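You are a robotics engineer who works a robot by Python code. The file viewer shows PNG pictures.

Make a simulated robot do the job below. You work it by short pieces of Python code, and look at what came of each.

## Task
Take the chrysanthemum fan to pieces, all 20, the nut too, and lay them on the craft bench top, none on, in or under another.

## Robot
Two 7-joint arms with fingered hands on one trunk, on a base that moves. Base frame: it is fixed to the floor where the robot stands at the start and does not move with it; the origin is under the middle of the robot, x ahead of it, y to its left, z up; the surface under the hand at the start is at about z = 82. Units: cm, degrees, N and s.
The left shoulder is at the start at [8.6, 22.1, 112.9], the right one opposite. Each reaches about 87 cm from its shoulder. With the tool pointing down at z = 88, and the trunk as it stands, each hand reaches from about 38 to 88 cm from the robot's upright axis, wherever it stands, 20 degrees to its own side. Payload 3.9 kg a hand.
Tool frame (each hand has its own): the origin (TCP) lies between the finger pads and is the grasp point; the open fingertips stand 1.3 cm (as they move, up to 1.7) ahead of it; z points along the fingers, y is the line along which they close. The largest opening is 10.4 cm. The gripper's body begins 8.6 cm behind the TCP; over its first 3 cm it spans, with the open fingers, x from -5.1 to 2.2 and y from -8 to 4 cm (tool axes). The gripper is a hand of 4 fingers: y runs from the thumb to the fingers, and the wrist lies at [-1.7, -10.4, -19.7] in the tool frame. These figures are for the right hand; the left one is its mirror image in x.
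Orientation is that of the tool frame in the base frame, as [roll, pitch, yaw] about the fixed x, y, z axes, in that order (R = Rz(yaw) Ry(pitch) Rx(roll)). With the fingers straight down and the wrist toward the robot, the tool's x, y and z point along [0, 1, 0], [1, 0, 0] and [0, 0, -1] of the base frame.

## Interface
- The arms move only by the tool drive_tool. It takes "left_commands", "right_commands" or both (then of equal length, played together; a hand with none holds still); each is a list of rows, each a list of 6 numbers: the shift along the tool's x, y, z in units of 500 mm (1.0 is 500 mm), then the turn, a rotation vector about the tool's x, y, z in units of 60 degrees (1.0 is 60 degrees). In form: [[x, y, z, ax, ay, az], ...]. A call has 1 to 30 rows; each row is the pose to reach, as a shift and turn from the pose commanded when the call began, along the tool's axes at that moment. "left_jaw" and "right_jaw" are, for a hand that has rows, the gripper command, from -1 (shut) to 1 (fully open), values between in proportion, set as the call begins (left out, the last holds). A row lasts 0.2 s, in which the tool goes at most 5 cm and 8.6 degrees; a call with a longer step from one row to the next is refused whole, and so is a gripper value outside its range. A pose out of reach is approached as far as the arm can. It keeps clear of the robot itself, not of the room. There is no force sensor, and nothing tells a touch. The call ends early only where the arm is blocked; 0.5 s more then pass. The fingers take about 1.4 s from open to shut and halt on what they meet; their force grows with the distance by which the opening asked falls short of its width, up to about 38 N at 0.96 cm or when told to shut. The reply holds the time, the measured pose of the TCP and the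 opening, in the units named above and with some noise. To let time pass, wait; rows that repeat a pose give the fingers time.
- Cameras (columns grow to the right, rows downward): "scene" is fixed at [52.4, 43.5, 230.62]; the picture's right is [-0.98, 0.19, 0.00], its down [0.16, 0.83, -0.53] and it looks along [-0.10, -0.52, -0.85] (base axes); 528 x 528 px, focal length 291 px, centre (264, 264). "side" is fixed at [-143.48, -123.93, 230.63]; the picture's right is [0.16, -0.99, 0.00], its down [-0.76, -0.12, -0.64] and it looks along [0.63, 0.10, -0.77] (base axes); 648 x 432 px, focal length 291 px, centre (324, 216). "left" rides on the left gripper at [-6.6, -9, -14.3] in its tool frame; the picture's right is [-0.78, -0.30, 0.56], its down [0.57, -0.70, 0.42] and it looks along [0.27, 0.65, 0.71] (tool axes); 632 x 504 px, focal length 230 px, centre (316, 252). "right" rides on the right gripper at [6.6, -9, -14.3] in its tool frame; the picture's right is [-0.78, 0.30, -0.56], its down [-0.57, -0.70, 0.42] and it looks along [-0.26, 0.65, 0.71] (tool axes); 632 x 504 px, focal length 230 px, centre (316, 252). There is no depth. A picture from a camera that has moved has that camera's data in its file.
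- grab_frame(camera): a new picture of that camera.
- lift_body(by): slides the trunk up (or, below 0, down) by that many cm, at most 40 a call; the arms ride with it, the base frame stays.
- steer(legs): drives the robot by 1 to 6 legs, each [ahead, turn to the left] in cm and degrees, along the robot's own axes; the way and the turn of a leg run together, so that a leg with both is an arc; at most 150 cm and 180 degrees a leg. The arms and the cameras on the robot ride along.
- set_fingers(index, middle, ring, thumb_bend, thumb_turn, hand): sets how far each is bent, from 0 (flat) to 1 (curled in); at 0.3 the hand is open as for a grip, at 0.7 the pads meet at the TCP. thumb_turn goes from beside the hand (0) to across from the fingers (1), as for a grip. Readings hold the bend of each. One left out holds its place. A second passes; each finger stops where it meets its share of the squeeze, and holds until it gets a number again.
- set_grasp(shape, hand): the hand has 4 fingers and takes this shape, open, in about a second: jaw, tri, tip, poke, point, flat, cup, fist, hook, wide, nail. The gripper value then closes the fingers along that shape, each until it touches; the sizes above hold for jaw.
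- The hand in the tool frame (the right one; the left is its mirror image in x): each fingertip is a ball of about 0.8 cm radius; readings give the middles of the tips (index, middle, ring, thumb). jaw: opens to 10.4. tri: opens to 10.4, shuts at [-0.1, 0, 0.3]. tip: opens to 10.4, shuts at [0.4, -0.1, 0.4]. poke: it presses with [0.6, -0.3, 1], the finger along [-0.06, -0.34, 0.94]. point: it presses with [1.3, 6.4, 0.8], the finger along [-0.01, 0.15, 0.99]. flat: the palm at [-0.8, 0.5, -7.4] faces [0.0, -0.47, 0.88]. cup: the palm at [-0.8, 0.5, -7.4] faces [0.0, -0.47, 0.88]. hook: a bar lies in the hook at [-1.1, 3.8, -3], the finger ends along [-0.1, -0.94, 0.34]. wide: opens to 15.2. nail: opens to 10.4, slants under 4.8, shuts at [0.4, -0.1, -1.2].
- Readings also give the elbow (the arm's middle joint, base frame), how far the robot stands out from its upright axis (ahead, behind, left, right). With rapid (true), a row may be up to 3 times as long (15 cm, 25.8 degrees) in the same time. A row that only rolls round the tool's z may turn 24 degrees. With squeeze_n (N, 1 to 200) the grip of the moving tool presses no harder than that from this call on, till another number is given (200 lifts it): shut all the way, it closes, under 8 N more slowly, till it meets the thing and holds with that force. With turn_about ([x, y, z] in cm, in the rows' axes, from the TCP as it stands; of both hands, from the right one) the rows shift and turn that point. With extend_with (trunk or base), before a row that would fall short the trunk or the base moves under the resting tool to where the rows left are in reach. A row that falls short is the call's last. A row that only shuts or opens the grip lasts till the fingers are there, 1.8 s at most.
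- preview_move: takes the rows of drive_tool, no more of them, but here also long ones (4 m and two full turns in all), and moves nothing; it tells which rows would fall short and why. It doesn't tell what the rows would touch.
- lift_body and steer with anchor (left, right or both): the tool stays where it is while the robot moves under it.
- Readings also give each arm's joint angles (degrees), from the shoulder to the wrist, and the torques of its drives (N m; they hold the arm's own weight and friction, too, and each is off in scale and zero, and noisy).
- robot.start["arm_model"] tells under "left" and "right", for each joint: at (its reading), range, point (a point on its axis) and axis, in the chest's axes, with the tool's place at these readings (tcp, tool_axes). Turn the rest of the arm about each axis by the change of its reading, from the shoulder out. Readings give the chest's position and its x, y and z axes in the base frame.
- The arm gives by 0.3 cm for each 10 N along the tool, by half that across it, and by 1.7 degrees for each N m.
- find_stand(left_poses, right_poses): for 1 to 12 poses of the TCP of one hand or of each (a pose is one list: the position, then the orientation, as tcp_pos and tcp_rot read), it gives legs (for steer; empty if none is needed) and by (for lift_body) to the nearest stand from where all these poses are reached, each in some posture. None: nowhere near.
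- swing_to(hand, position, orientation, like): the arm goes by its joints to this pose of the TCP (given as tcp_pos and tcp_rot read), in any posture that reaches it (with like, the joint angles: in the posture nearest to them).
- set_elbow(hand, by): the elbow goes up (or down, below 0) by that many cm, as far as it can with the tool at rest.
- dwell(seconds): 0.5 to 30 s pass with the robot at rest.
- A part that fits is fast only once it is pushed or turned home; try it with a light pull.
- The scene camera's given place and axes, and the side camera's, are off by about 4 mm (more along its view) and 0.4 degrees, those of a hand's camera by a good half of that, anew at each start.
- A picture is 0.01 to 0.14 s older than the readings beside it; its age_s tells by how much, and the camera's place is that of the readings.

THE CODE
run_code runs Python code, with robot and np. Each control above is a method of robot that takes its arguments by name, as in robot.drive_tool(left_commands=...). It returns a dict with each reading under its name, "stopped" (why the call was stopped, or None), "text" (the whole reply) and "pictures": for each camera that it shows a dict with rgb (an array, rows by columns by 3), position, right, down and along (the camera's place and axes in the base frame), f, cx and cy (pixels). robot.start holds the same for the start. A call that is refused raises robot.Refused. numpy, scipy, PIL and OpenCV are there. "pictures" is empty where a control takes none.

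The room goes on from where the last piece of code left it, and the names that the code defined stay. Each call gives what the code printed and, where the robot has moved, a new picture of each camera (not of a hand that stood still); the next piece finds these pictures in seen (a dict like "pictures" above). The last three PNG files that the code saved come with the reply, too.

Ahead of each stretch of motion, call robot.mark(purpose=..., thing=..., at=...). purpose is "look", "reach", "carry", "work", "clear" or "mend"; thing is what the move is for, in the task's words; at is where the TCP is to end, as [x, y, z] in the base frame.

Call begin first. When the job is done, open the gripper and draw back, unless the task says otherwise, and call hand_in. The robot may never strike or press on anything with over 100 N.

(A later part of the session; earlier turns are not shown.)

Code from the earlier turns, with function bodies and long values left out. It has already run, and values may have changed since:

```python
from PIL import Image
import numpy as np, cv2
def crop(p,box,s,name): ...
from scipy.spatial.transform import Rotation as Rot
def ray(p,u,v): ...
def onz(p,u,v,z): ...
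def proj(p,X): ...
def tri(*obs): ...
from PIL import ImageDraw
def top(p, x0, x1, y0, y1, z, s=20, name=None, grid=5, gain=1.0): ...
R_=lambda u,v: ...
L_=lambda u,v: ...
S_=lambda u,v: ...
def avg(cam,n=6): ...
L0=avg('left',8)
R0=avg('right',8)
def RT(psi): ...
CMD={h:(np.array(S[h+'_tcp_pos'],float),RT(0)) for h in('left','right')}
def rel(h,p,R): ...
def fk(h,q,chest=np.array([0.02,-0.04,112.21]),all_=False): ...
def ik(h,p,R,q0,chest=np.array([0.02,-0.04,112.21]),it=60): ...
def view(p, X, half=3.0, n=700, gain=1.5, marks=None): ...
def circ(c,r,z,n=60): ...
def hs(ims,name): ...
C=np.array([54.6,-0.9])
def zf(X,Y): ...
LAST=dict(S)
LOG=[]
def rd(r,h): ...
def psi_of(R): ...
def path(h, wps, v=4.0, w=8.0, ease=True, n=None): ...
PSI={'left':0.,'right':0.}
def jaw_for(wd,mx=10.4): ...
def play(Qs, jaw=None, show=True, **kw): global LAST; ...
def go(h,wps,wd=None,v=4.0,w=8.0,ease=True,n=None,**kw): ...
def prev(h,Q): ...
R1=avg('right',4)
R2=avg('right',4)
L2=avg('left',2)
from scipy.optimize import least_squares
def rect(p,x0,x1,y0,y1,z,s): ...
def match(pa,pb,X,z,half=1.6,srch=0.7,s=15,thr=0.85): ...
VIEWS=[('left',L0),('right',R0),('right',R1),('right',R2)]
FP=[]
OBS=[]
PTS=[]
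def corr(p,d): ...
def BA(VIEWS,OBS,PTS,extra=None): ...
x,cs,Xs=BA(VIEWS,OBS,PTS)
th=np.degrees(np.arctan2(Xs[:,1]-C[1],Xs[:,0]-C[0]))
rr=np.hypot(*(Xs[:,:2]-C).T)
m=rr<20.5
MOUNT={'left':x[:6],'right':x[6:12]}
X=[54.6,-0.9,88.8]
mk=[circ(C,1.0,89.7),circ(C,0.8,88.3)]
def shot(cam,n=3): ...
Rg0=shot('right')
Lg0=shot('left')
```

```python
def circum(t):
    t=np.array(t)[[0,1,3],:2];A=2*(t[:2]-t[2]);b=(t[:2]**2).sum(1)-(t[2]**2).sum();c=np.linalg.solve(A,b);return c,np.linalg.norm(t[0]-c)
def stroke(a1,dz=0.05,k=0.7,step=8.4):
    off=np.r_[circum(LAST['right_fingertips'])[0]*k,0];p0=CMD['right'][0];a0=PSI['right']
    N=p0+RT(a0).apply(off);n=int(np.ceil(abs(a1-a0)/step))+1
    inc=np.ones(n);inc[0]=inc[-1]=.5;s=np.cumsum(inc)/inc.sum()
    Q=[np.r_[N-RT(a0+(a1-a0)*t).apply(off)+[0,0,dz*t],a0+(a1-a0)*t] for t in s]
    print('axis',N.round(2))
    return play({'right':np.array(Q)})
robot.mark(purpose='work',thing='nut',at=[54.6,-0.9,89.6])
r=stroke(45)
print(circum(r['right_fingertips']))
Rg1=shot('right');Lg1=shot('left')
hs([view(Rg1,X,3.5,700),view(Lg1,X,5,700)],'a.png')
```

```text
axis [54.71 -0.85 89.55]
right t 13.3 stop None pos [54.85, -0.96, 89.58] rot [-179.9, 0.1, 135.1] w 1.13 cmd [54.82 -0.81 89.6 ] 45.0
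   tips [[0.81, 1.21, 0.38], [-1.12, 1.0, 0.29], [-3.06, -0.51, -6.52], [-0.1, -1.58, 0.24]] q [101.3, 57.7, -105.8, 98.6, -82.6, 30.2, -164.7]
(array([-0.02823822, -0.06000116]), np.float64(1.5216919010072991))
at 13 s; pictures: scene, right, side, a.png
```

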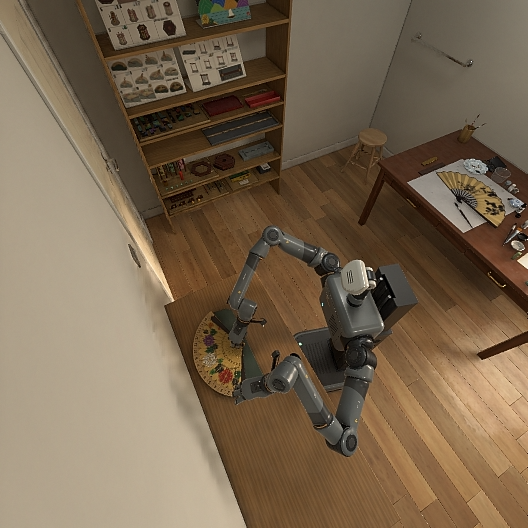

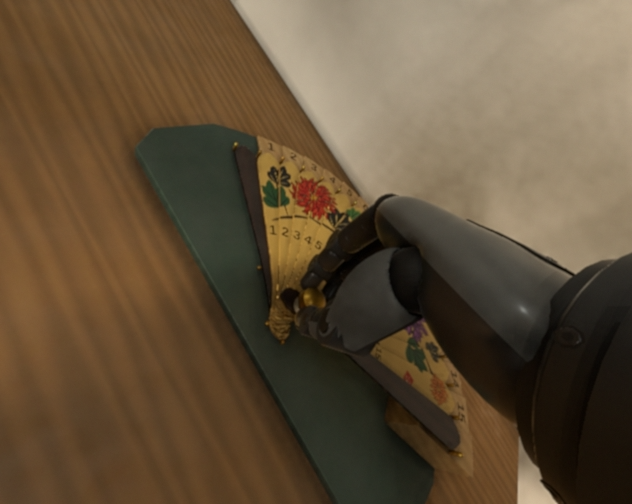

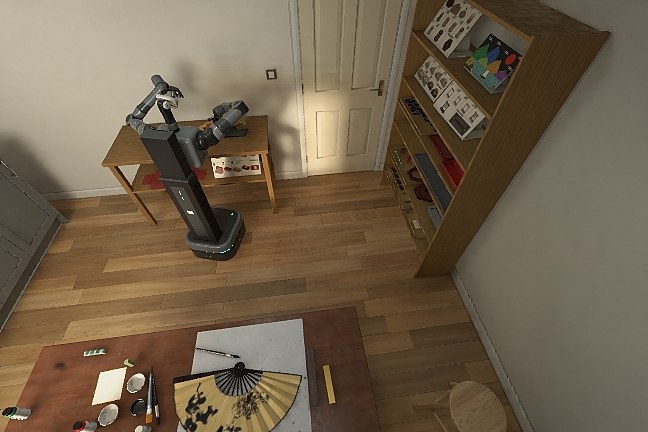

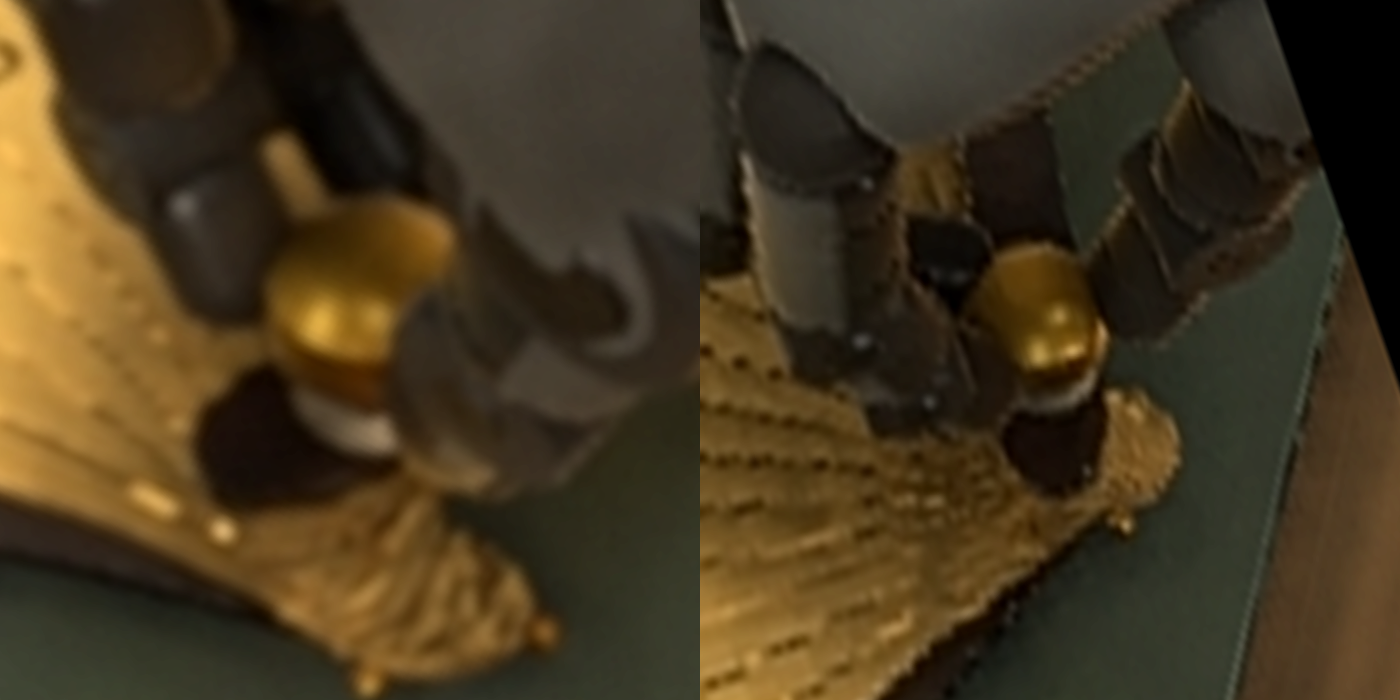

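```python
L0c=corr(L0,MOUNT['left'])
Lg1=shot('left',6);Rg1=shot('right',6)
mk=[circ(C,1.0,89.55),circ(C,0.9,88.1)]
hs([view(L0c,X,2.5,600,gain=1.8,marks=mk),view(Lg1,X,2.5,600,gain=1.8,marks=mk),view(Rg1,X,2.5,600,gain=1.8,marks=mk)],'a.png')
hs([top(L0c,48,82,-24,26,zf,18,gain=1.6),top(Lg1,48,82,-24,26,zf,18,gain=1.6)],'b.png')
print(r['text'])
```

```text
clock: 13.3
left_tcp_pos: [52.74, 24.74, 113.47]
left_tcp_rot: [180.0, -0.1, 90.0]
left_gripper_width: 10.36
left_shape: jaw
left_bend: [0.3, 0.3, 0.3, 0.3, 0.98]
left_fingertips: [[-1.17, 5.97, 0.3], [1.1, 6.02, 0.36], [3.46, 5.99, 0.04], [0.0, -6.04, 0.1]]
left_joint angles: [49.2, 69.0, -10.3, 125.2, 70.9, -104.5, 50.3]
left_joint torques: [13.3, 7.67, 6.73, -1.37, -1.25, 0.48, -0.08]
left_elbow: [24.28, 46.54, 110.01]
right_tcp_pos: [54.85, -0.96, 89.58]
right_tcp_rot: [-179.9, 0.1, 135.1]
right_gripper_width: 1.13
right_shape: tri
right_bend: [0.67, 0.69, 1.0, 0.64, 1.0]
right_fingertips: [[0.81, 1.21, 0.38], [-1.12, 1.0, 0.29], [-3.06, -0.51, -6.52], [-0.1, -1.58, 0.24]]
right_joint angles: [101.3, 57.7, -105.8, 98.6, -82.6, 30.2, -164.7]
right_joint torques: [14.73, 6.28, 9.17, -3.05, 1.16, -0.71, 0.0]
right_elbow: [32.72, -36.41, 123.14]
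right joints allow a turn about the tool's z of: [360.0, 0.0]
trunk travel left (down, up): [-57.5, 36.5]
robot x, y, heading: [-0.28, -0.12, 0.3]
stands out: [60.7, 23.5, 54.2, 44.2]
chest position: [0.06, 0.07, 112.01]
chest axes: [[1.0, 0.0, -0.0003], [0.0, 1.0, 0.0001], [0.0003, -0.0001, 1.0]]
at 13 s; pictures: a.png, b.png
```

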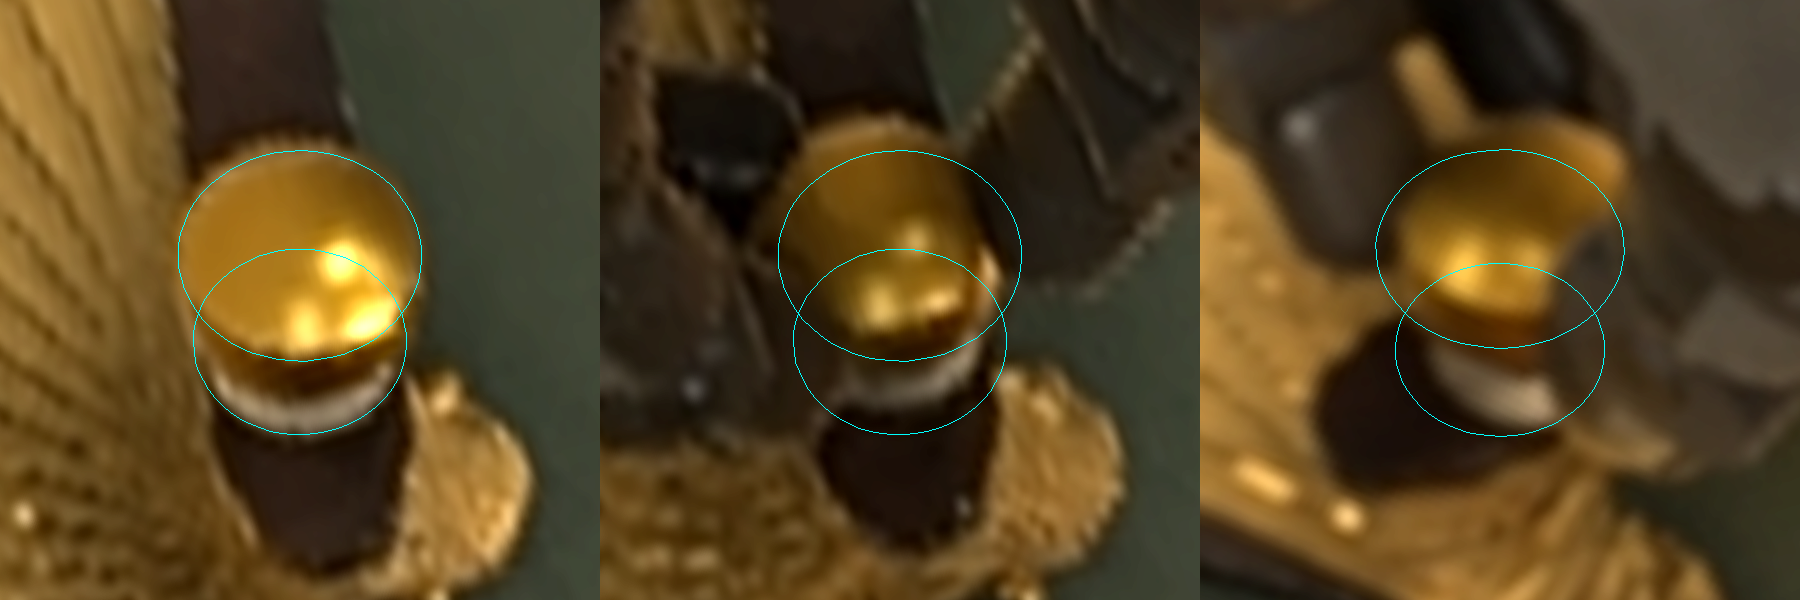

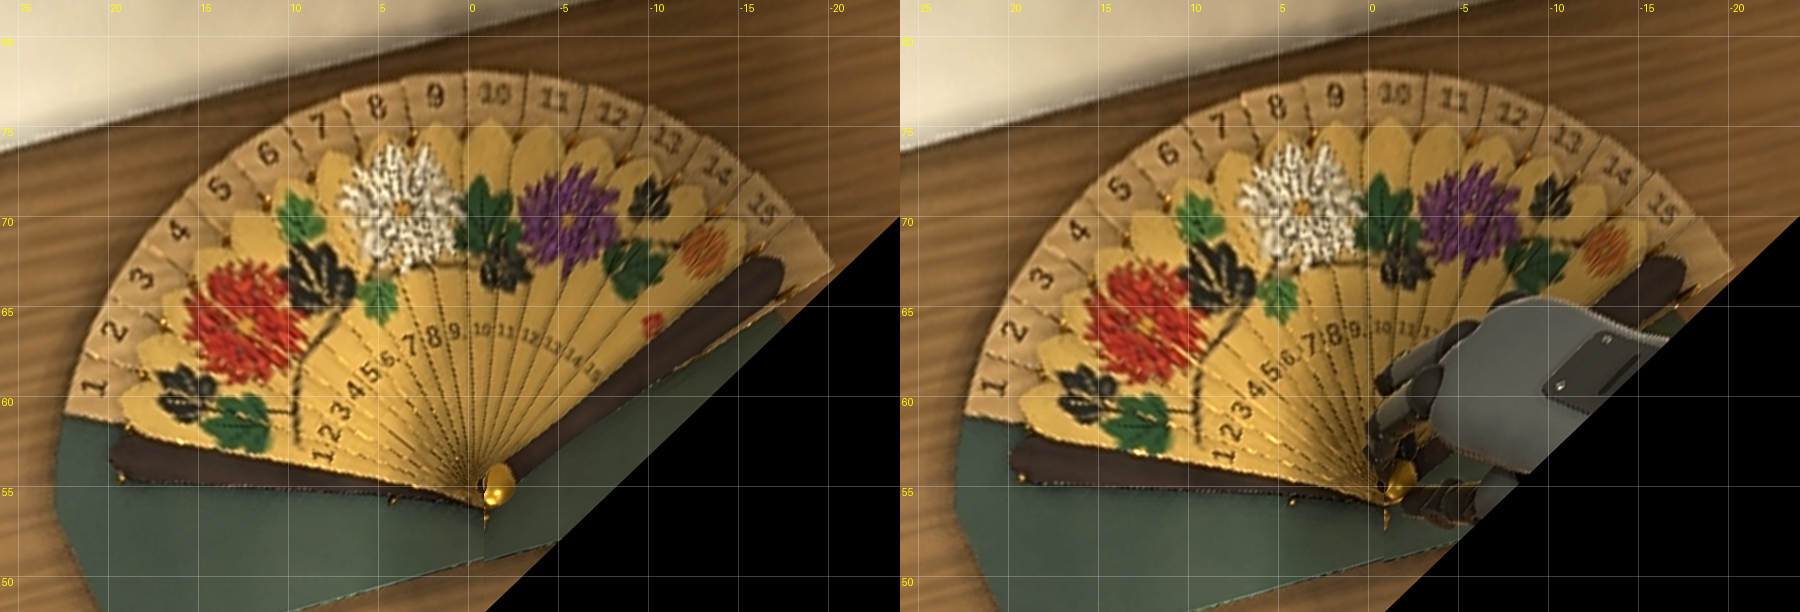

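```python
CMD['right']=(CMD['right'][0]+np.array([0.02,-0.12,0.05]),CMD['right'][1])
def roll(a1,p,hold=2,step=18):
    a0=PSI['right'];n=int(np.ceil(abs(a1-a0)/step))+1
    inc=np.ones(n);inc[0]=inc[-1]=.5;s=np.cumsum(inc)/inc.sum()
    return np.array([np.r_[p,a0]]*hold+[np.r_[p,a0+(a1-a0)*t] for t in s])
r=play({'right':roll(-135,[54.6,-0.9,89.7])},{'right':jaw_for(3.6)})
R3=shot('right',8);L3=shot('left',4)
R2c=corr(R2,MOUNT['right'])
hs([view(R2c,X,2.0,600,gain=1.8,marks=mk),view(R3,X,2.0,600,gain=1.8,marks=mk),view(L3,X,2.5,600,gain=1.8,marks=mk)],'a.png')
```

```text
right t 16.3 stop None pos [54.64, -0.79, 89.71] rot [-179.9, 0.1, -45.0] w 3.76 cmd [54.6 -0.9 89.7] -135.0
   tips [[0.89, 2.61, 0.42], [-1.16, 2.64, 0.29], [-3.11, -0.73, -5.38], [-0.04, -2.7, 0.24]] q [99.1, 14.5, -105.6, 41.1, -62.0, 112.0, -5.3]
at 16 s; pictures: scene, right, side, a.png
```

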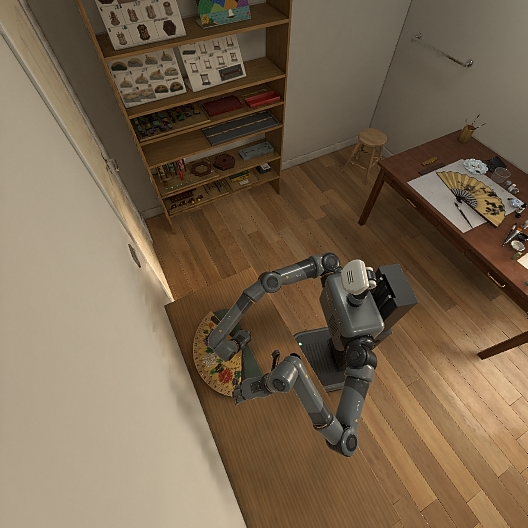

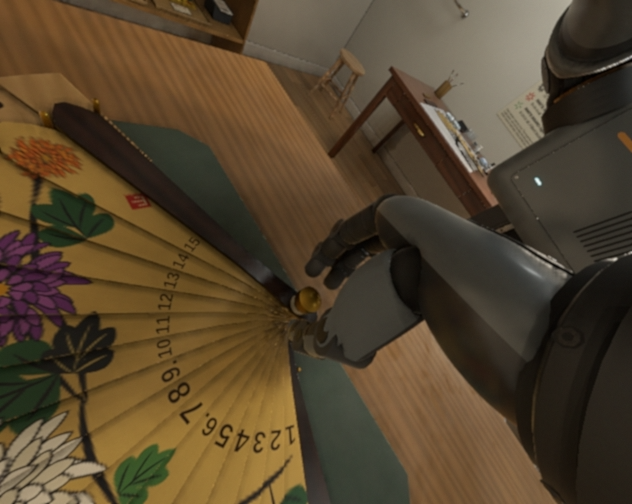

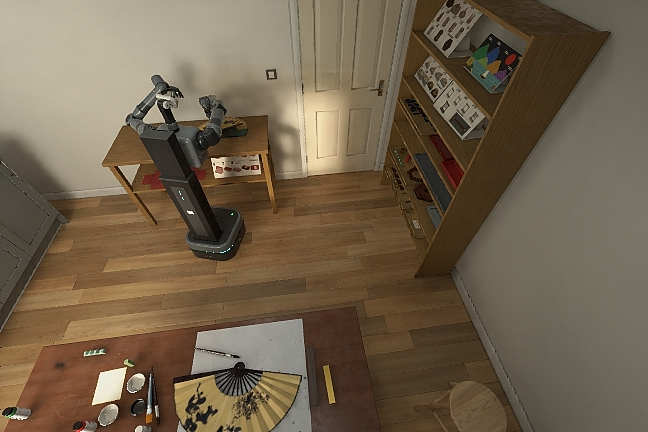

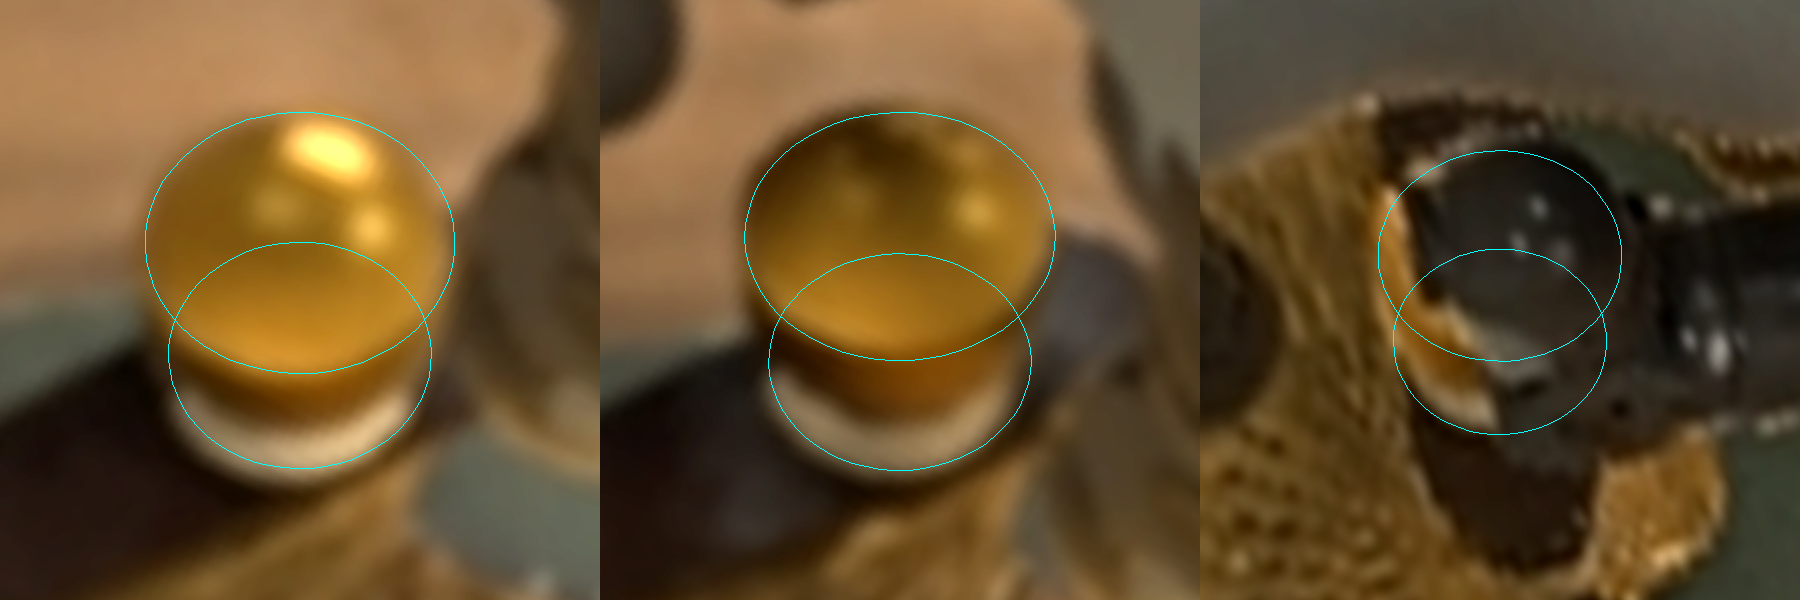

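```python
r=go('right',[(54.6,-0.92,89.62,-135)],wd=0,squeeze_n=15)
print(circum(r['right_fingertips']))
r=stroke(45,dz=0.1,k=0)
print(circum(r['right_fingertips']))
Rg2=shot('right',6);Lg2=shot('left',6)
hs([view(Lg1,X,2.5,450,gain=1.8,marks=mk),view(Lg2,X,2.5,450,gain=1.8,marks=mk),view(Rg1,X,2.5,450,gain=1.8,marks=mk),view(Rg2,X,2.5,450,gain=1.8,marks=mk)],'a.png')
```

```text
right t 17.8 stop None pos [54.56, -1.04, 89.54] rot [-179.9, 0.1, -45.0] w 1.25 cmd [54.6  -0.92 89.62] -135.0
   tips [[0.8, 1.47, 0.4], [-1.06, 0.88, 0.46], [-3.11, -0.73, -5.38], [0.09, -1.97, 0.3]] q [99.0, 14.6, -105.6, 41.4, -62.1, 111.8, -5.3]
(array([ 0.31340037, -0.22283845]), np.float64(1.7613861623925586))
axis [54.6  -0.92 89.62]
right t 22.9 stop None pos [54.62, -0.89, 89.77] rot [179.9, 0.2, 135.0] w 1.09 cmd [54.6  -0.92 89.72] 45.0
   tips [[0.82, 1.3, 0.34], [-1.16, 0.83, 0.36], [-2.98, -0.37, -6.37], [-0.11, -1.53, 0.18]] q [101.4, 58.0, -105.5, 99.2, -83.4, 30.3, -163.7]
(array([ 0.08938109, -0.02771181]), np.float64(1.5154611960958622))
at 23 s; pictures: scene, right, side, a.png
```

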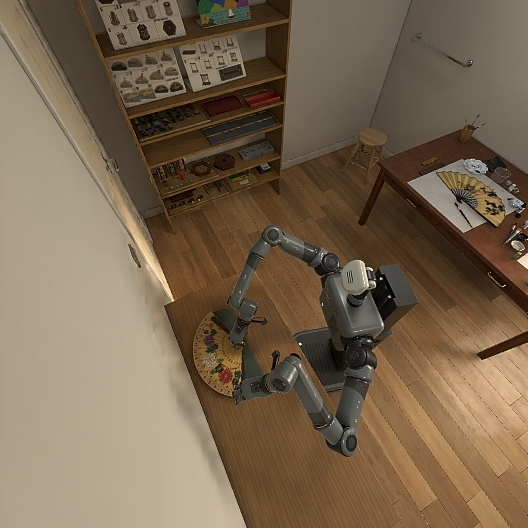

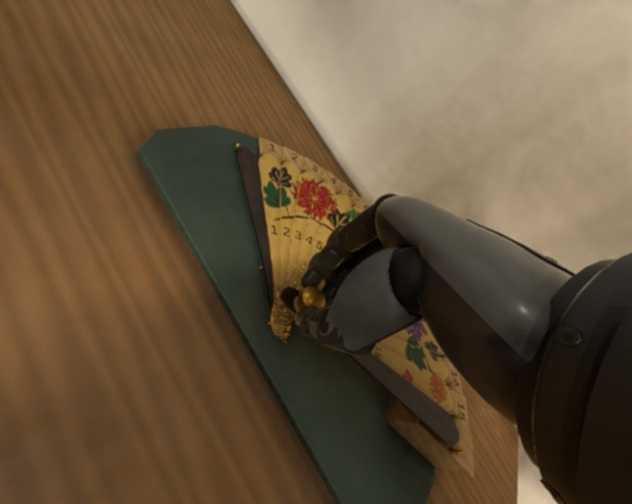

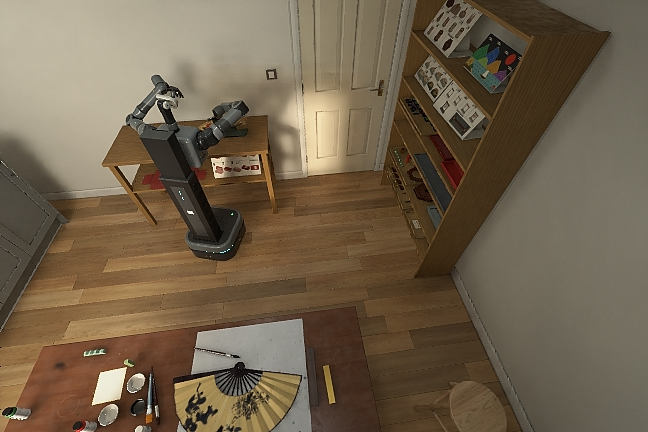

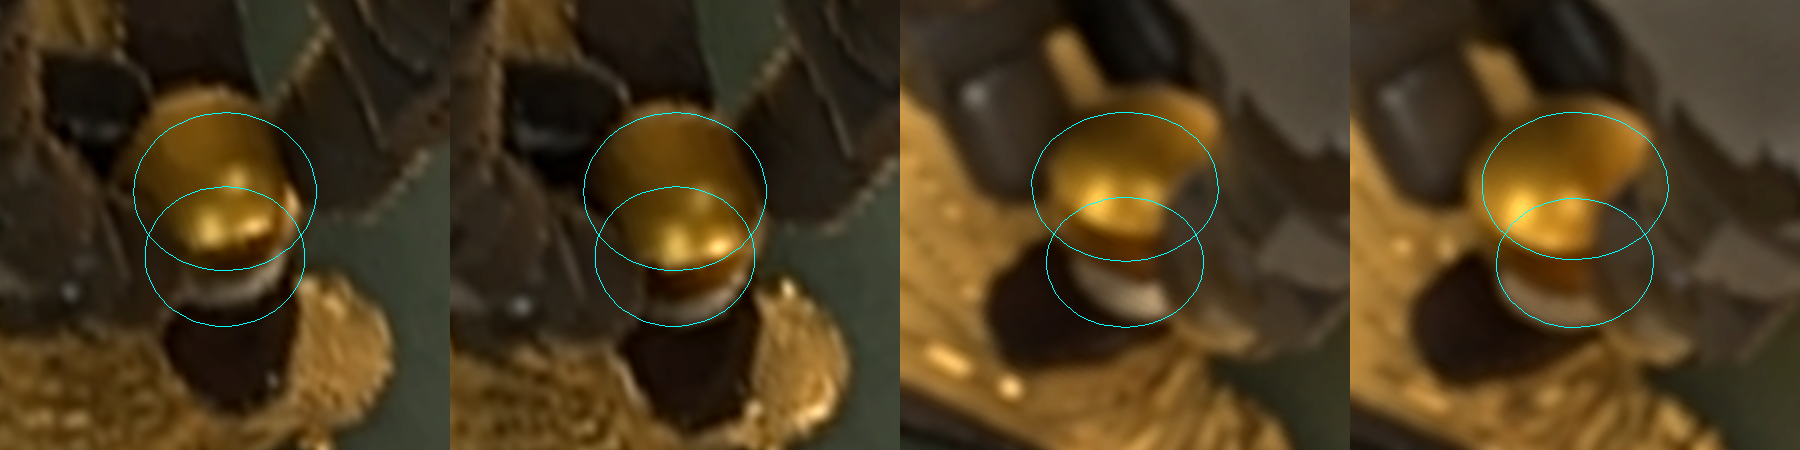

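```python
r=go('right',[(54.6,-0.92,90.12,45)],n=2)
Rg3=shot('right',6);Lg3=shot('left',6)
hs([view(Lg2,X,3.5,450,gain=1.8,marks=mk),view(Lg3,X,3.5,450,gain=1.8,marks=mk),view(Rg2,X,3.5,450,gain=1.8,marks=mk),view(Rg3,X,3.5,450,gain=1.8,marks=mk)],'a.png')
print(r['right_joint torques'],LOG[-2]['right_joint torques'])
```

```text
right t 23.8 stop None pos [54.55, -0.98, 89.99] rot [-180.0, 0.2, 135.0] w 1.1 cmd [54.6  -0.92 90.12] 45.0
   tips [[0.82, 1.3, 0.34], [-1.16, 0.83, 0.36], [-2.98, -0.37, -6.37], [-0.11, -1.53, 0.18]] q [102.2, 58.2, -106.2, 99.4, -82.5, 30.2, -164.1]
[14.26, 6.25, 8.66, -2.74, 1.22, -0.55, 0.06] [14.22, 6.01, 9.03, -2.42, 1.16, -0.75, 0.13]
at 24 s; pictures: scene, right, side, a.png
```

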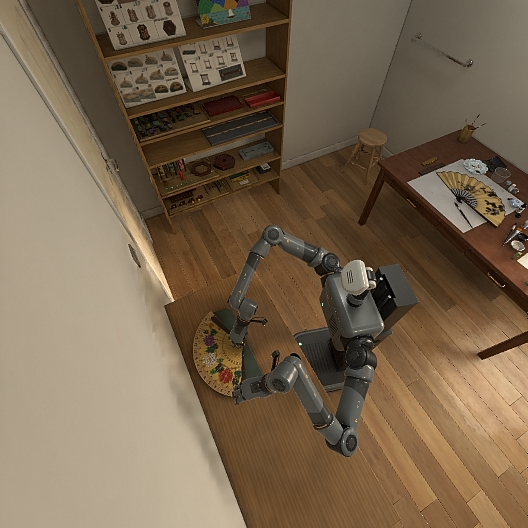

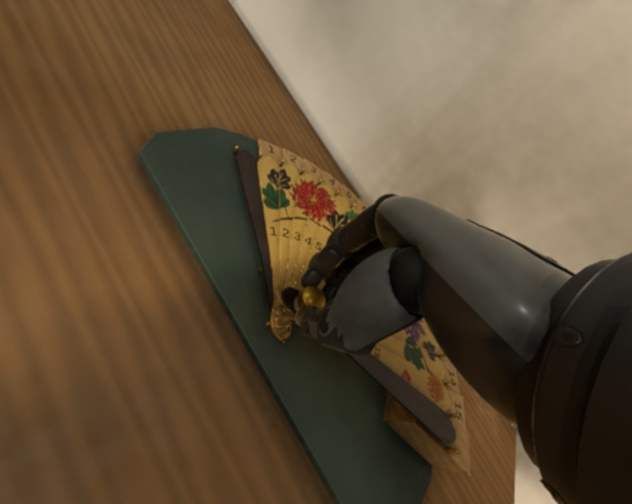

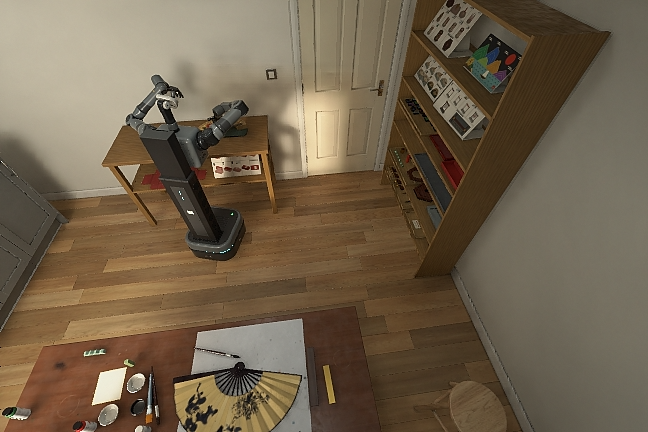

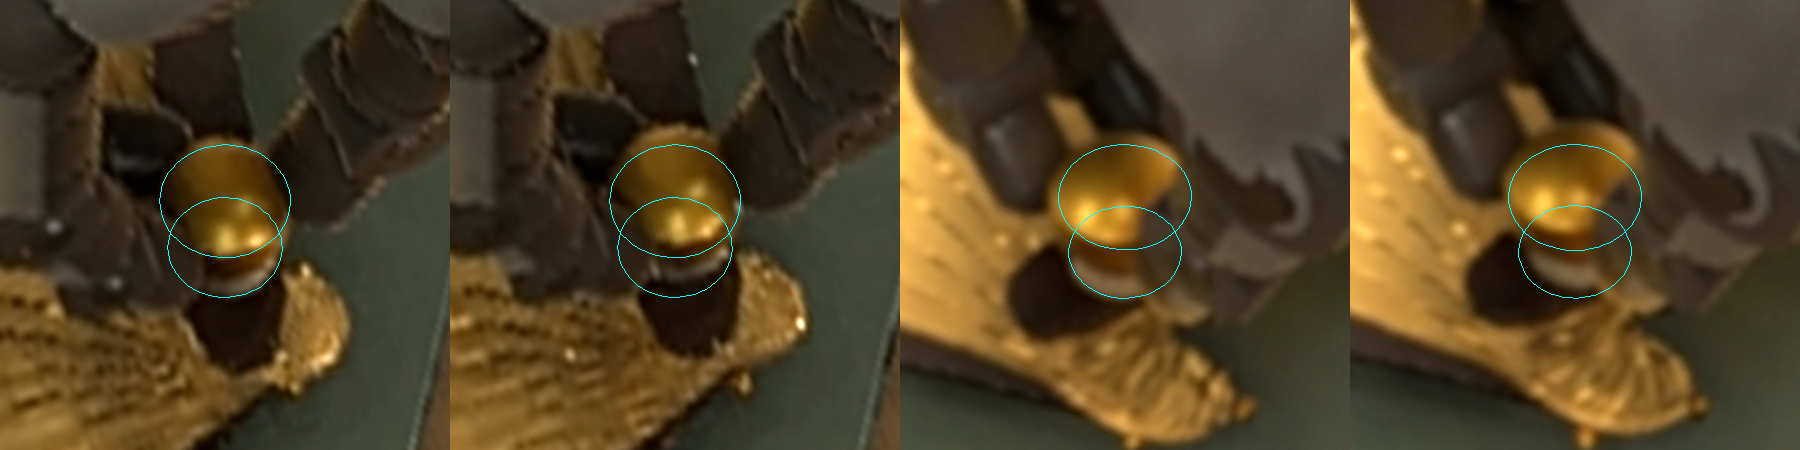

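```python
r=go('right',[(54.6,-0.92,89.65,45)],n=2)
r=play({'right':roll(-135,[54.6,-0.9,89.7])},{'right':jaw_for(3.6)})
R4=shot('right',8);L4=shot('left',4)
hs([view(R3,X,2.0,600,gain=1.8,marks=mk),view(R4,X,2.0,600,gain=1.8,marks=mk)],'a.png')
import matplotlib; matplotlib.use('Agg'); import matplotlib.pyplot as plt
def prof(ps,name):
    fig,ax=plt.subplots(2,1,figsize=(14,8))
    for p in ps:
        v=view(p,X,2.0,400,gain=1)['rgb'].astype(float)[:,180:220].mean(1)
        ax[0].plot(np.arange(400)/100-2,v[:,0]);ax[1].plot(np.arange(400)/100-2,v[:,2])
    for a in ax:a.grid();a.set_xticks(np.arange(-2,2.01,.2))
    fig.savefig(name);plt.close(fig)
prof([R3,R4],'b.png')
```

```text
right t 24.7 stop None pos [54.53, -0.91, 89.69] rot [-180.0, 0.1, 135.0] w 1.07 cmd [54.6  -0.92 89.65] 45.0
   tips [[0.82, 1.3, 0.34], [-1.16, 0.83, 0.36], [-2.98, -0.37, -6.37], [-0.02, -1.46, 0.22]] q [101.9, 58.0, -106.3, 99.3, -83.0, 29.8, -163.8]
right t 28.7 stop None pos [54.53, -0.81, 89.5] rot [179.9, -0.1, -45.0] w 3.6 cmd [54.6 -0.9 89.7] -135.0
   tips [[0.88, 2.62, 0.4], [-1.09, 2.56, 0.46], [-3.08, -0.7, -5.4], [-0.01, -2.72, 0.32]] q [98.7, 14.0, -104.7, 40.3, -63.0, 112.6, -5.1]
Traceback (most recent call last):
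  File "code16", line 6, in <module>
    import matplotlib; matplotlib.use('Agg'); import matplotlib.pyplot as plt
    ^^^^^^^^^^^^^^^^^
ModuleNotFoundError: No module named 'matplotlib'
at 29 s; pictures: scene, right, side, a.png
```

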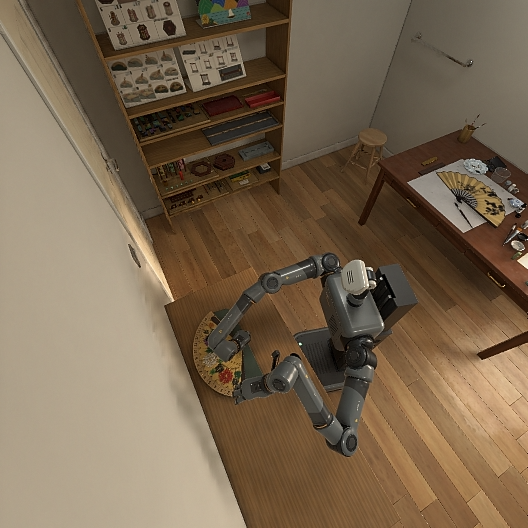

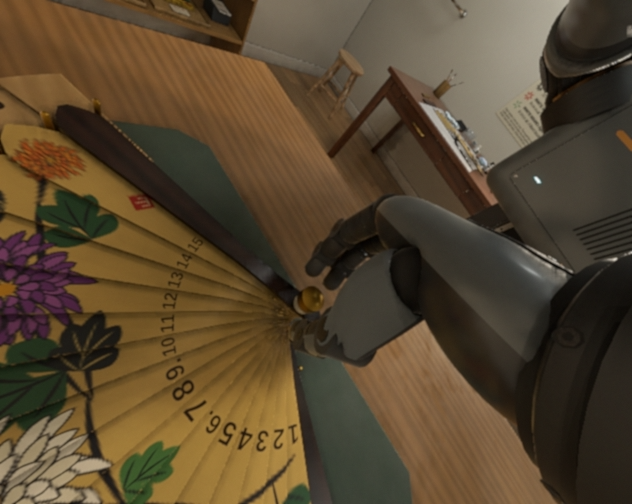

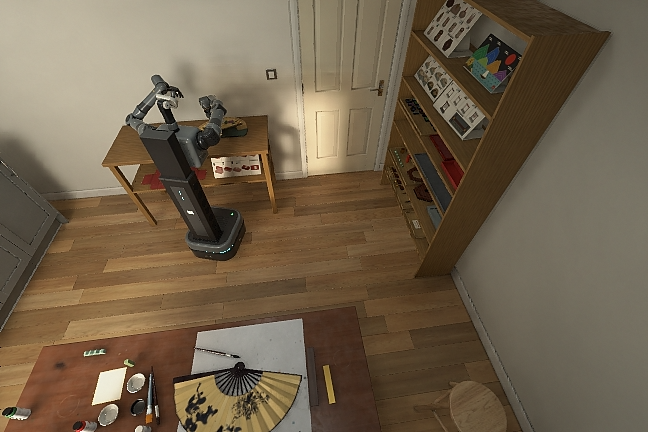

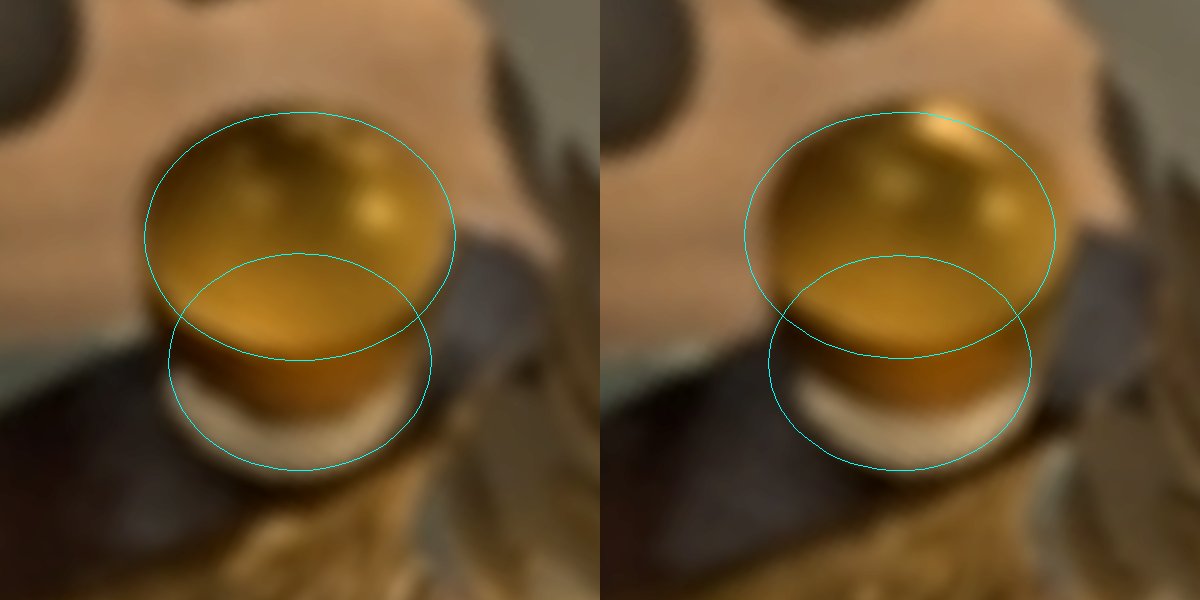

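```python
from scipy.ndimage import gaussian_filter1d
def edges(p):
    v=view(p,X,2.0,400,gain=1)['rgb'].astype(float)
    # lateral centre from washer (blue channel)
    b=v[270:330,:,2]-0.3*v[270:330,:,0];w=np.clip(b-np.percentile(b[:,100:300],75),0,None)[:,90:320]
    cx=int(90+(w.sum(0)*np.arange(w.shape[1])).sum()/w.sum())
    col=v[:,cx-15:cx+15].mean(1);g=gaussian_filter1d(col,2,axis=0,order=1)
    top_=50+np.argmin(g[50:100,2]);rim=210+np.argmin(g[210:260,1]);nb=255+np.argmax(g[255:300,2]);wb=295+np.argmin(g[295:345,2])
    return dict(cx=cx,top=top_,rim=rim,nutbot=nb,washbot=wb,rim_to_w=wb-rim,nb_to_w=wb-nb,top_to_w=wb-top_)
for p in(R2c,R3,R4):print(edges(p))
hs([view(R3,X,2.0,600,gain=2.2),view(R4,X,2.0,600,gain=2.2)],'a.png')
```

```text
{'cx': 227, 'top': np.int64(70), 'rim': np.int64(246), 'nutbot': np.int64(283), 'washbot': np.int64(311), 'rim_to_w': np.int64(65), 'nb_to_w': np.int64(28), 'top_to_w': np.int64(241)}
{'cx': 194, 'top': np.int64(67), 'rim': np.int64(233), 'nutbot': np.int64(284), 'washbot': np.int64(318), 'rim_to_w': np.int64(85), 'nb_to_w': np.int64(34), 'top_to_w': np.int64(251)}
{'cx': 231, 'top': np.int64(94), 'rim': np.int64(228), 'nutbot': np.int64(275), 'washbot': np.int64(310), 'rim_to_w': np.int64(82), 'nb_to_w': np.int64(35), 'top_to_w': np.int64(216)}
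at 29 s; pictures: a.png
```

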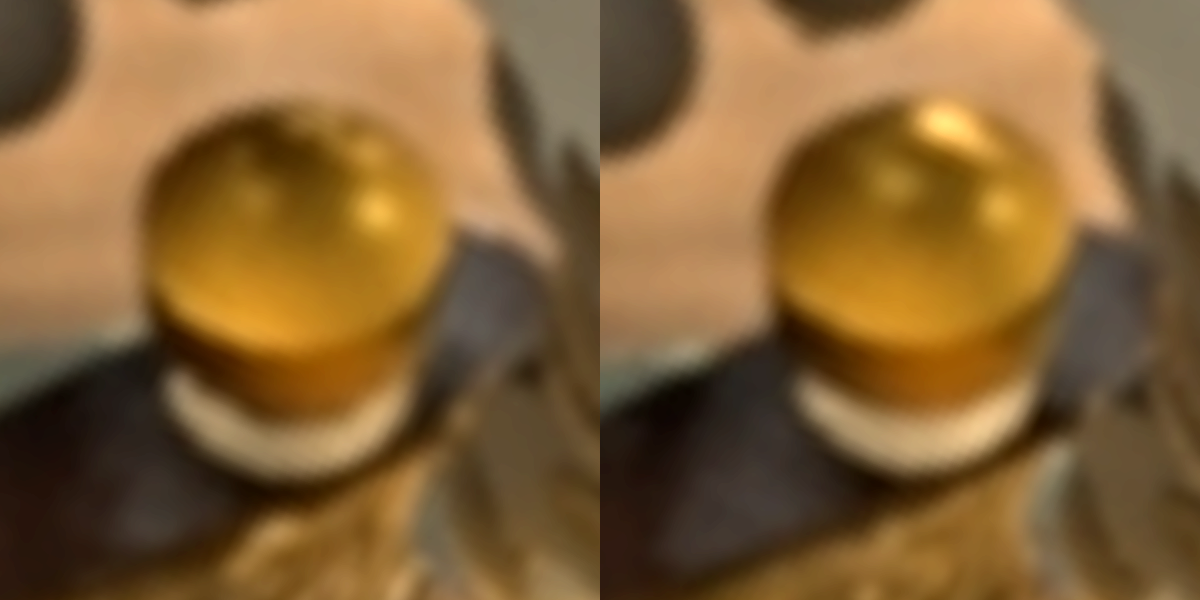

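```python
Rs=[R3,R4];Rgs=[Rg1,Rg2];Lgs=[Lg1,Lg2]
r=go('right',[(54.62,-0.92,89.6,-135)],wd=0,squeeze_n=20)
print(circum(r['right_fingertips']))
r=stroke(45,dz=0.0,k=0)
print(circum(r['right_fingertips']),r['right_joint torques'])
Rgs.append(shot('right',6));Lgs.append(shot('left',6))
hs([view(p,X,2.5,500,gain=2) for p in Lgs],'a.png')
hs([view(p,X,2.5,500,gain=2) for p in Rgs],'b.png')
```

```text
right t 29.4 stop None pos [54.64, -0.86, 89.4] rot [179.9, -0.1, -44.9] w 2.36 cmd [54.62 -0.92 89.6 ] -135.0
   tips [[0.94, 2.03, 0.4], [-1.13, 1.74, 0.43], [-3.08, -0.7, -5.4], [0.0, -2.0, 0.36]] q [98.6, 14.3, -104.7, 40.8, -63.2, 112.3, -5.2]
(array([0.15674422, 0.0880671 ]), np.float64(2.093941972493594))
axis [54.62 -0.92 89.6 ]
right t 34.7 stop None pos [54.71, -0.92, 89.54] rot [179.9, 0.1, 135.2] w 1.09 cmd [54.62 -0.92 89.6 ] 45.0
   tips [[0.8, 1.46, 0.4], [-1.1, 1.03, 0.38], [-2.98, -0.42, -6.39], [0.02, -1.38, 0.26]] q [100.7, 58.0, -105.4, 99.0, -83.3, 30.0, -164.3]
(array([0.10366992, 0.12413291]), np.float64(1.5064582516513947)) [14.59, 5.07, 8.77, -3.11, 1.23, -0.59, 0.06]
at 35 s; pictures: scene, right, side, a.png, b.png
```

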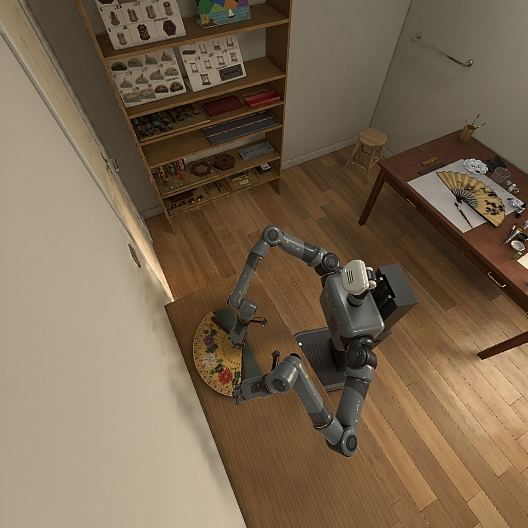

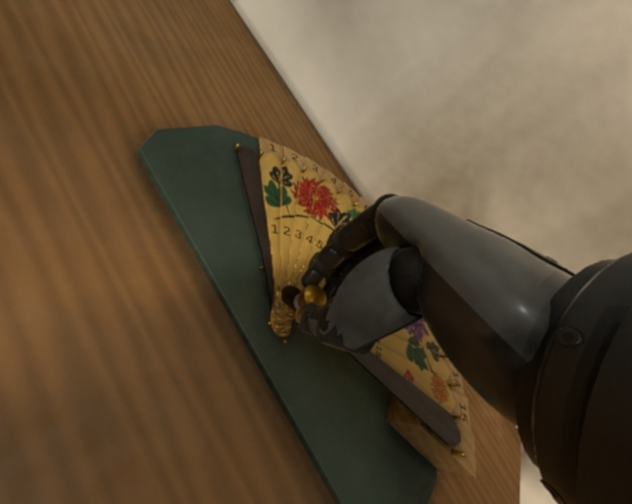

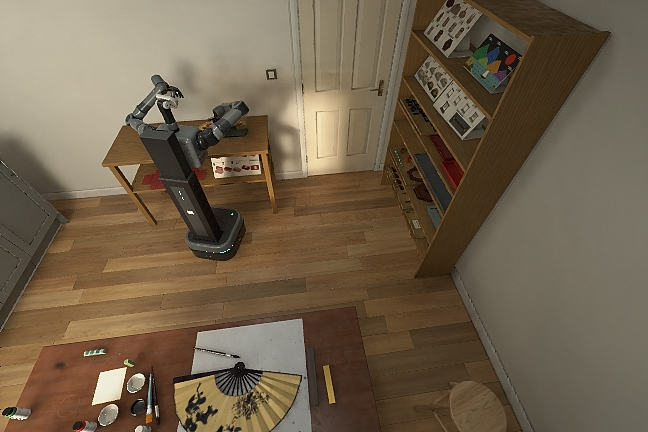

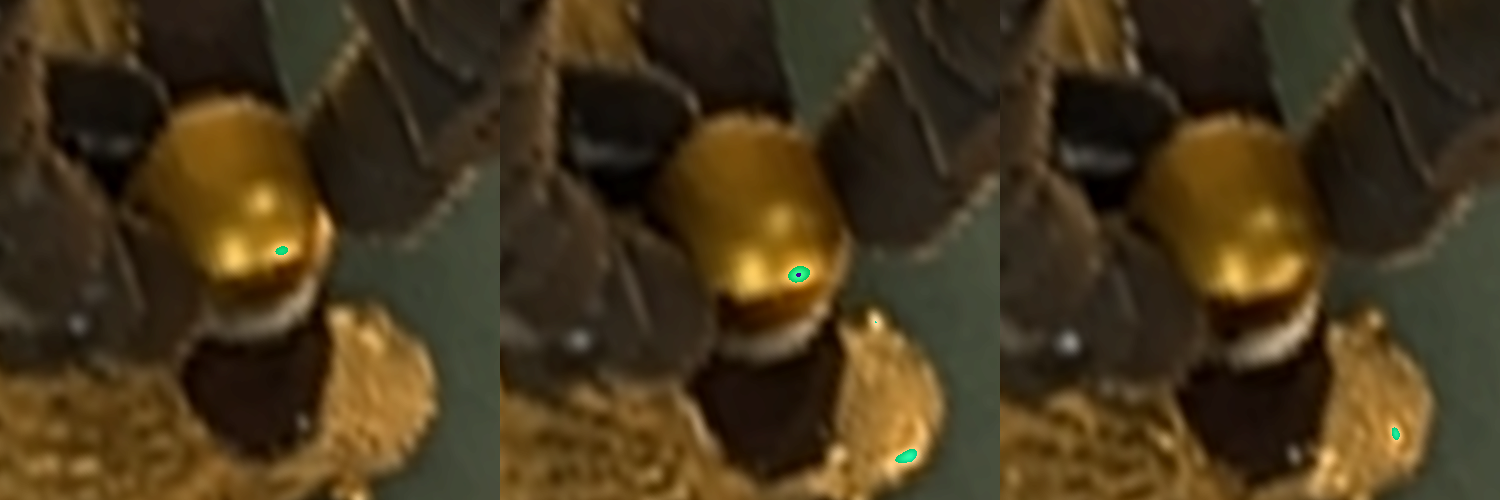

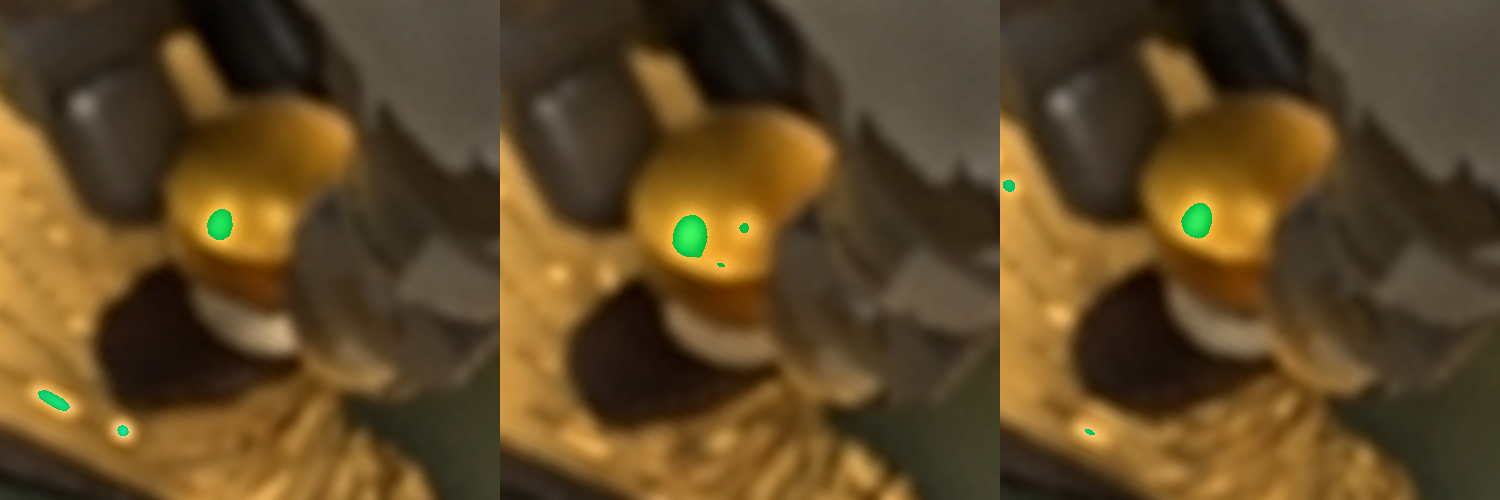

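```python
r=play({'right':roll(-135,[54.6,-0.9,89.7])},{'right':jaw_for(3.6)})
R5=shot('right',10);Rs.append(R5)
ims=[]
for p in Rs:
    v=view(p,X,2.0,600,gain=2.0)['rgb'].astype(np.float32)
    v=np.clip(v+1.2*(v-cv2.GaussianBlur(v,(0,0),14)),0,255).astype(np.uint8)
    im=Image.fromarray(v);d=ImageDraw.Draw(im,'RGBA')
    for y in range(0,600,50):d.line([(0,y),(600,y)],fill=(0,255,255,70))
    ims.append(im);print(edges(p),p['position'].round(2))
hs(ims,'a.png')
```

```text
right t 37.7 stop None pos [54.49, -0.88, 89.47] rot [179.7, -0.1, -45.4] w 3.59 cmd [54.6 -0.9 89.7] -135.0
   tips [[0.89, 2.6, 0.4], [-1.06, 2.59, 0.4], [-2.94, -0.63, -5.36], [0.04, -2.67, 0.29]] q [98.1, 14.3, -103.6, 40.3, -64.1, 113.2, -4.8]
{'cx': 194, 'top': np.int64(67), 'rim': np.int64(233), 'nutbot': np.int64(284), 'washbot': np.int64(318), 'rim_to_w': np.int64(85), 'nb_to_w': np.int64(34), 'top_to_w': np.int64(251)} [ 65.37   0.67 104.06]
{'cx': 231, 'top': np.int64(94), 'rim': np.int64(228), 'nutbot': np.int64(275), 'washbot': np.int64(310), 'rim_to_w': np.int64(82), 'nb_to_w': np.int64(35), 'top_to_w': np.int64(216)} [ 65.52   0.8  103.93]
{'cx': 222, 'top': np.int64(97), 'rim': np.int64(238), 'nutbot': np.int64(290), 'washbot': np.int64(325), 'rim_to_w': np.int64(87), 'nb_to_w': np.int64(35), 'top_to_w': np.int64(228)} [ 65.49   0.58 103.88]
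at 38 s; pictures: scene, right, side, a.png
```

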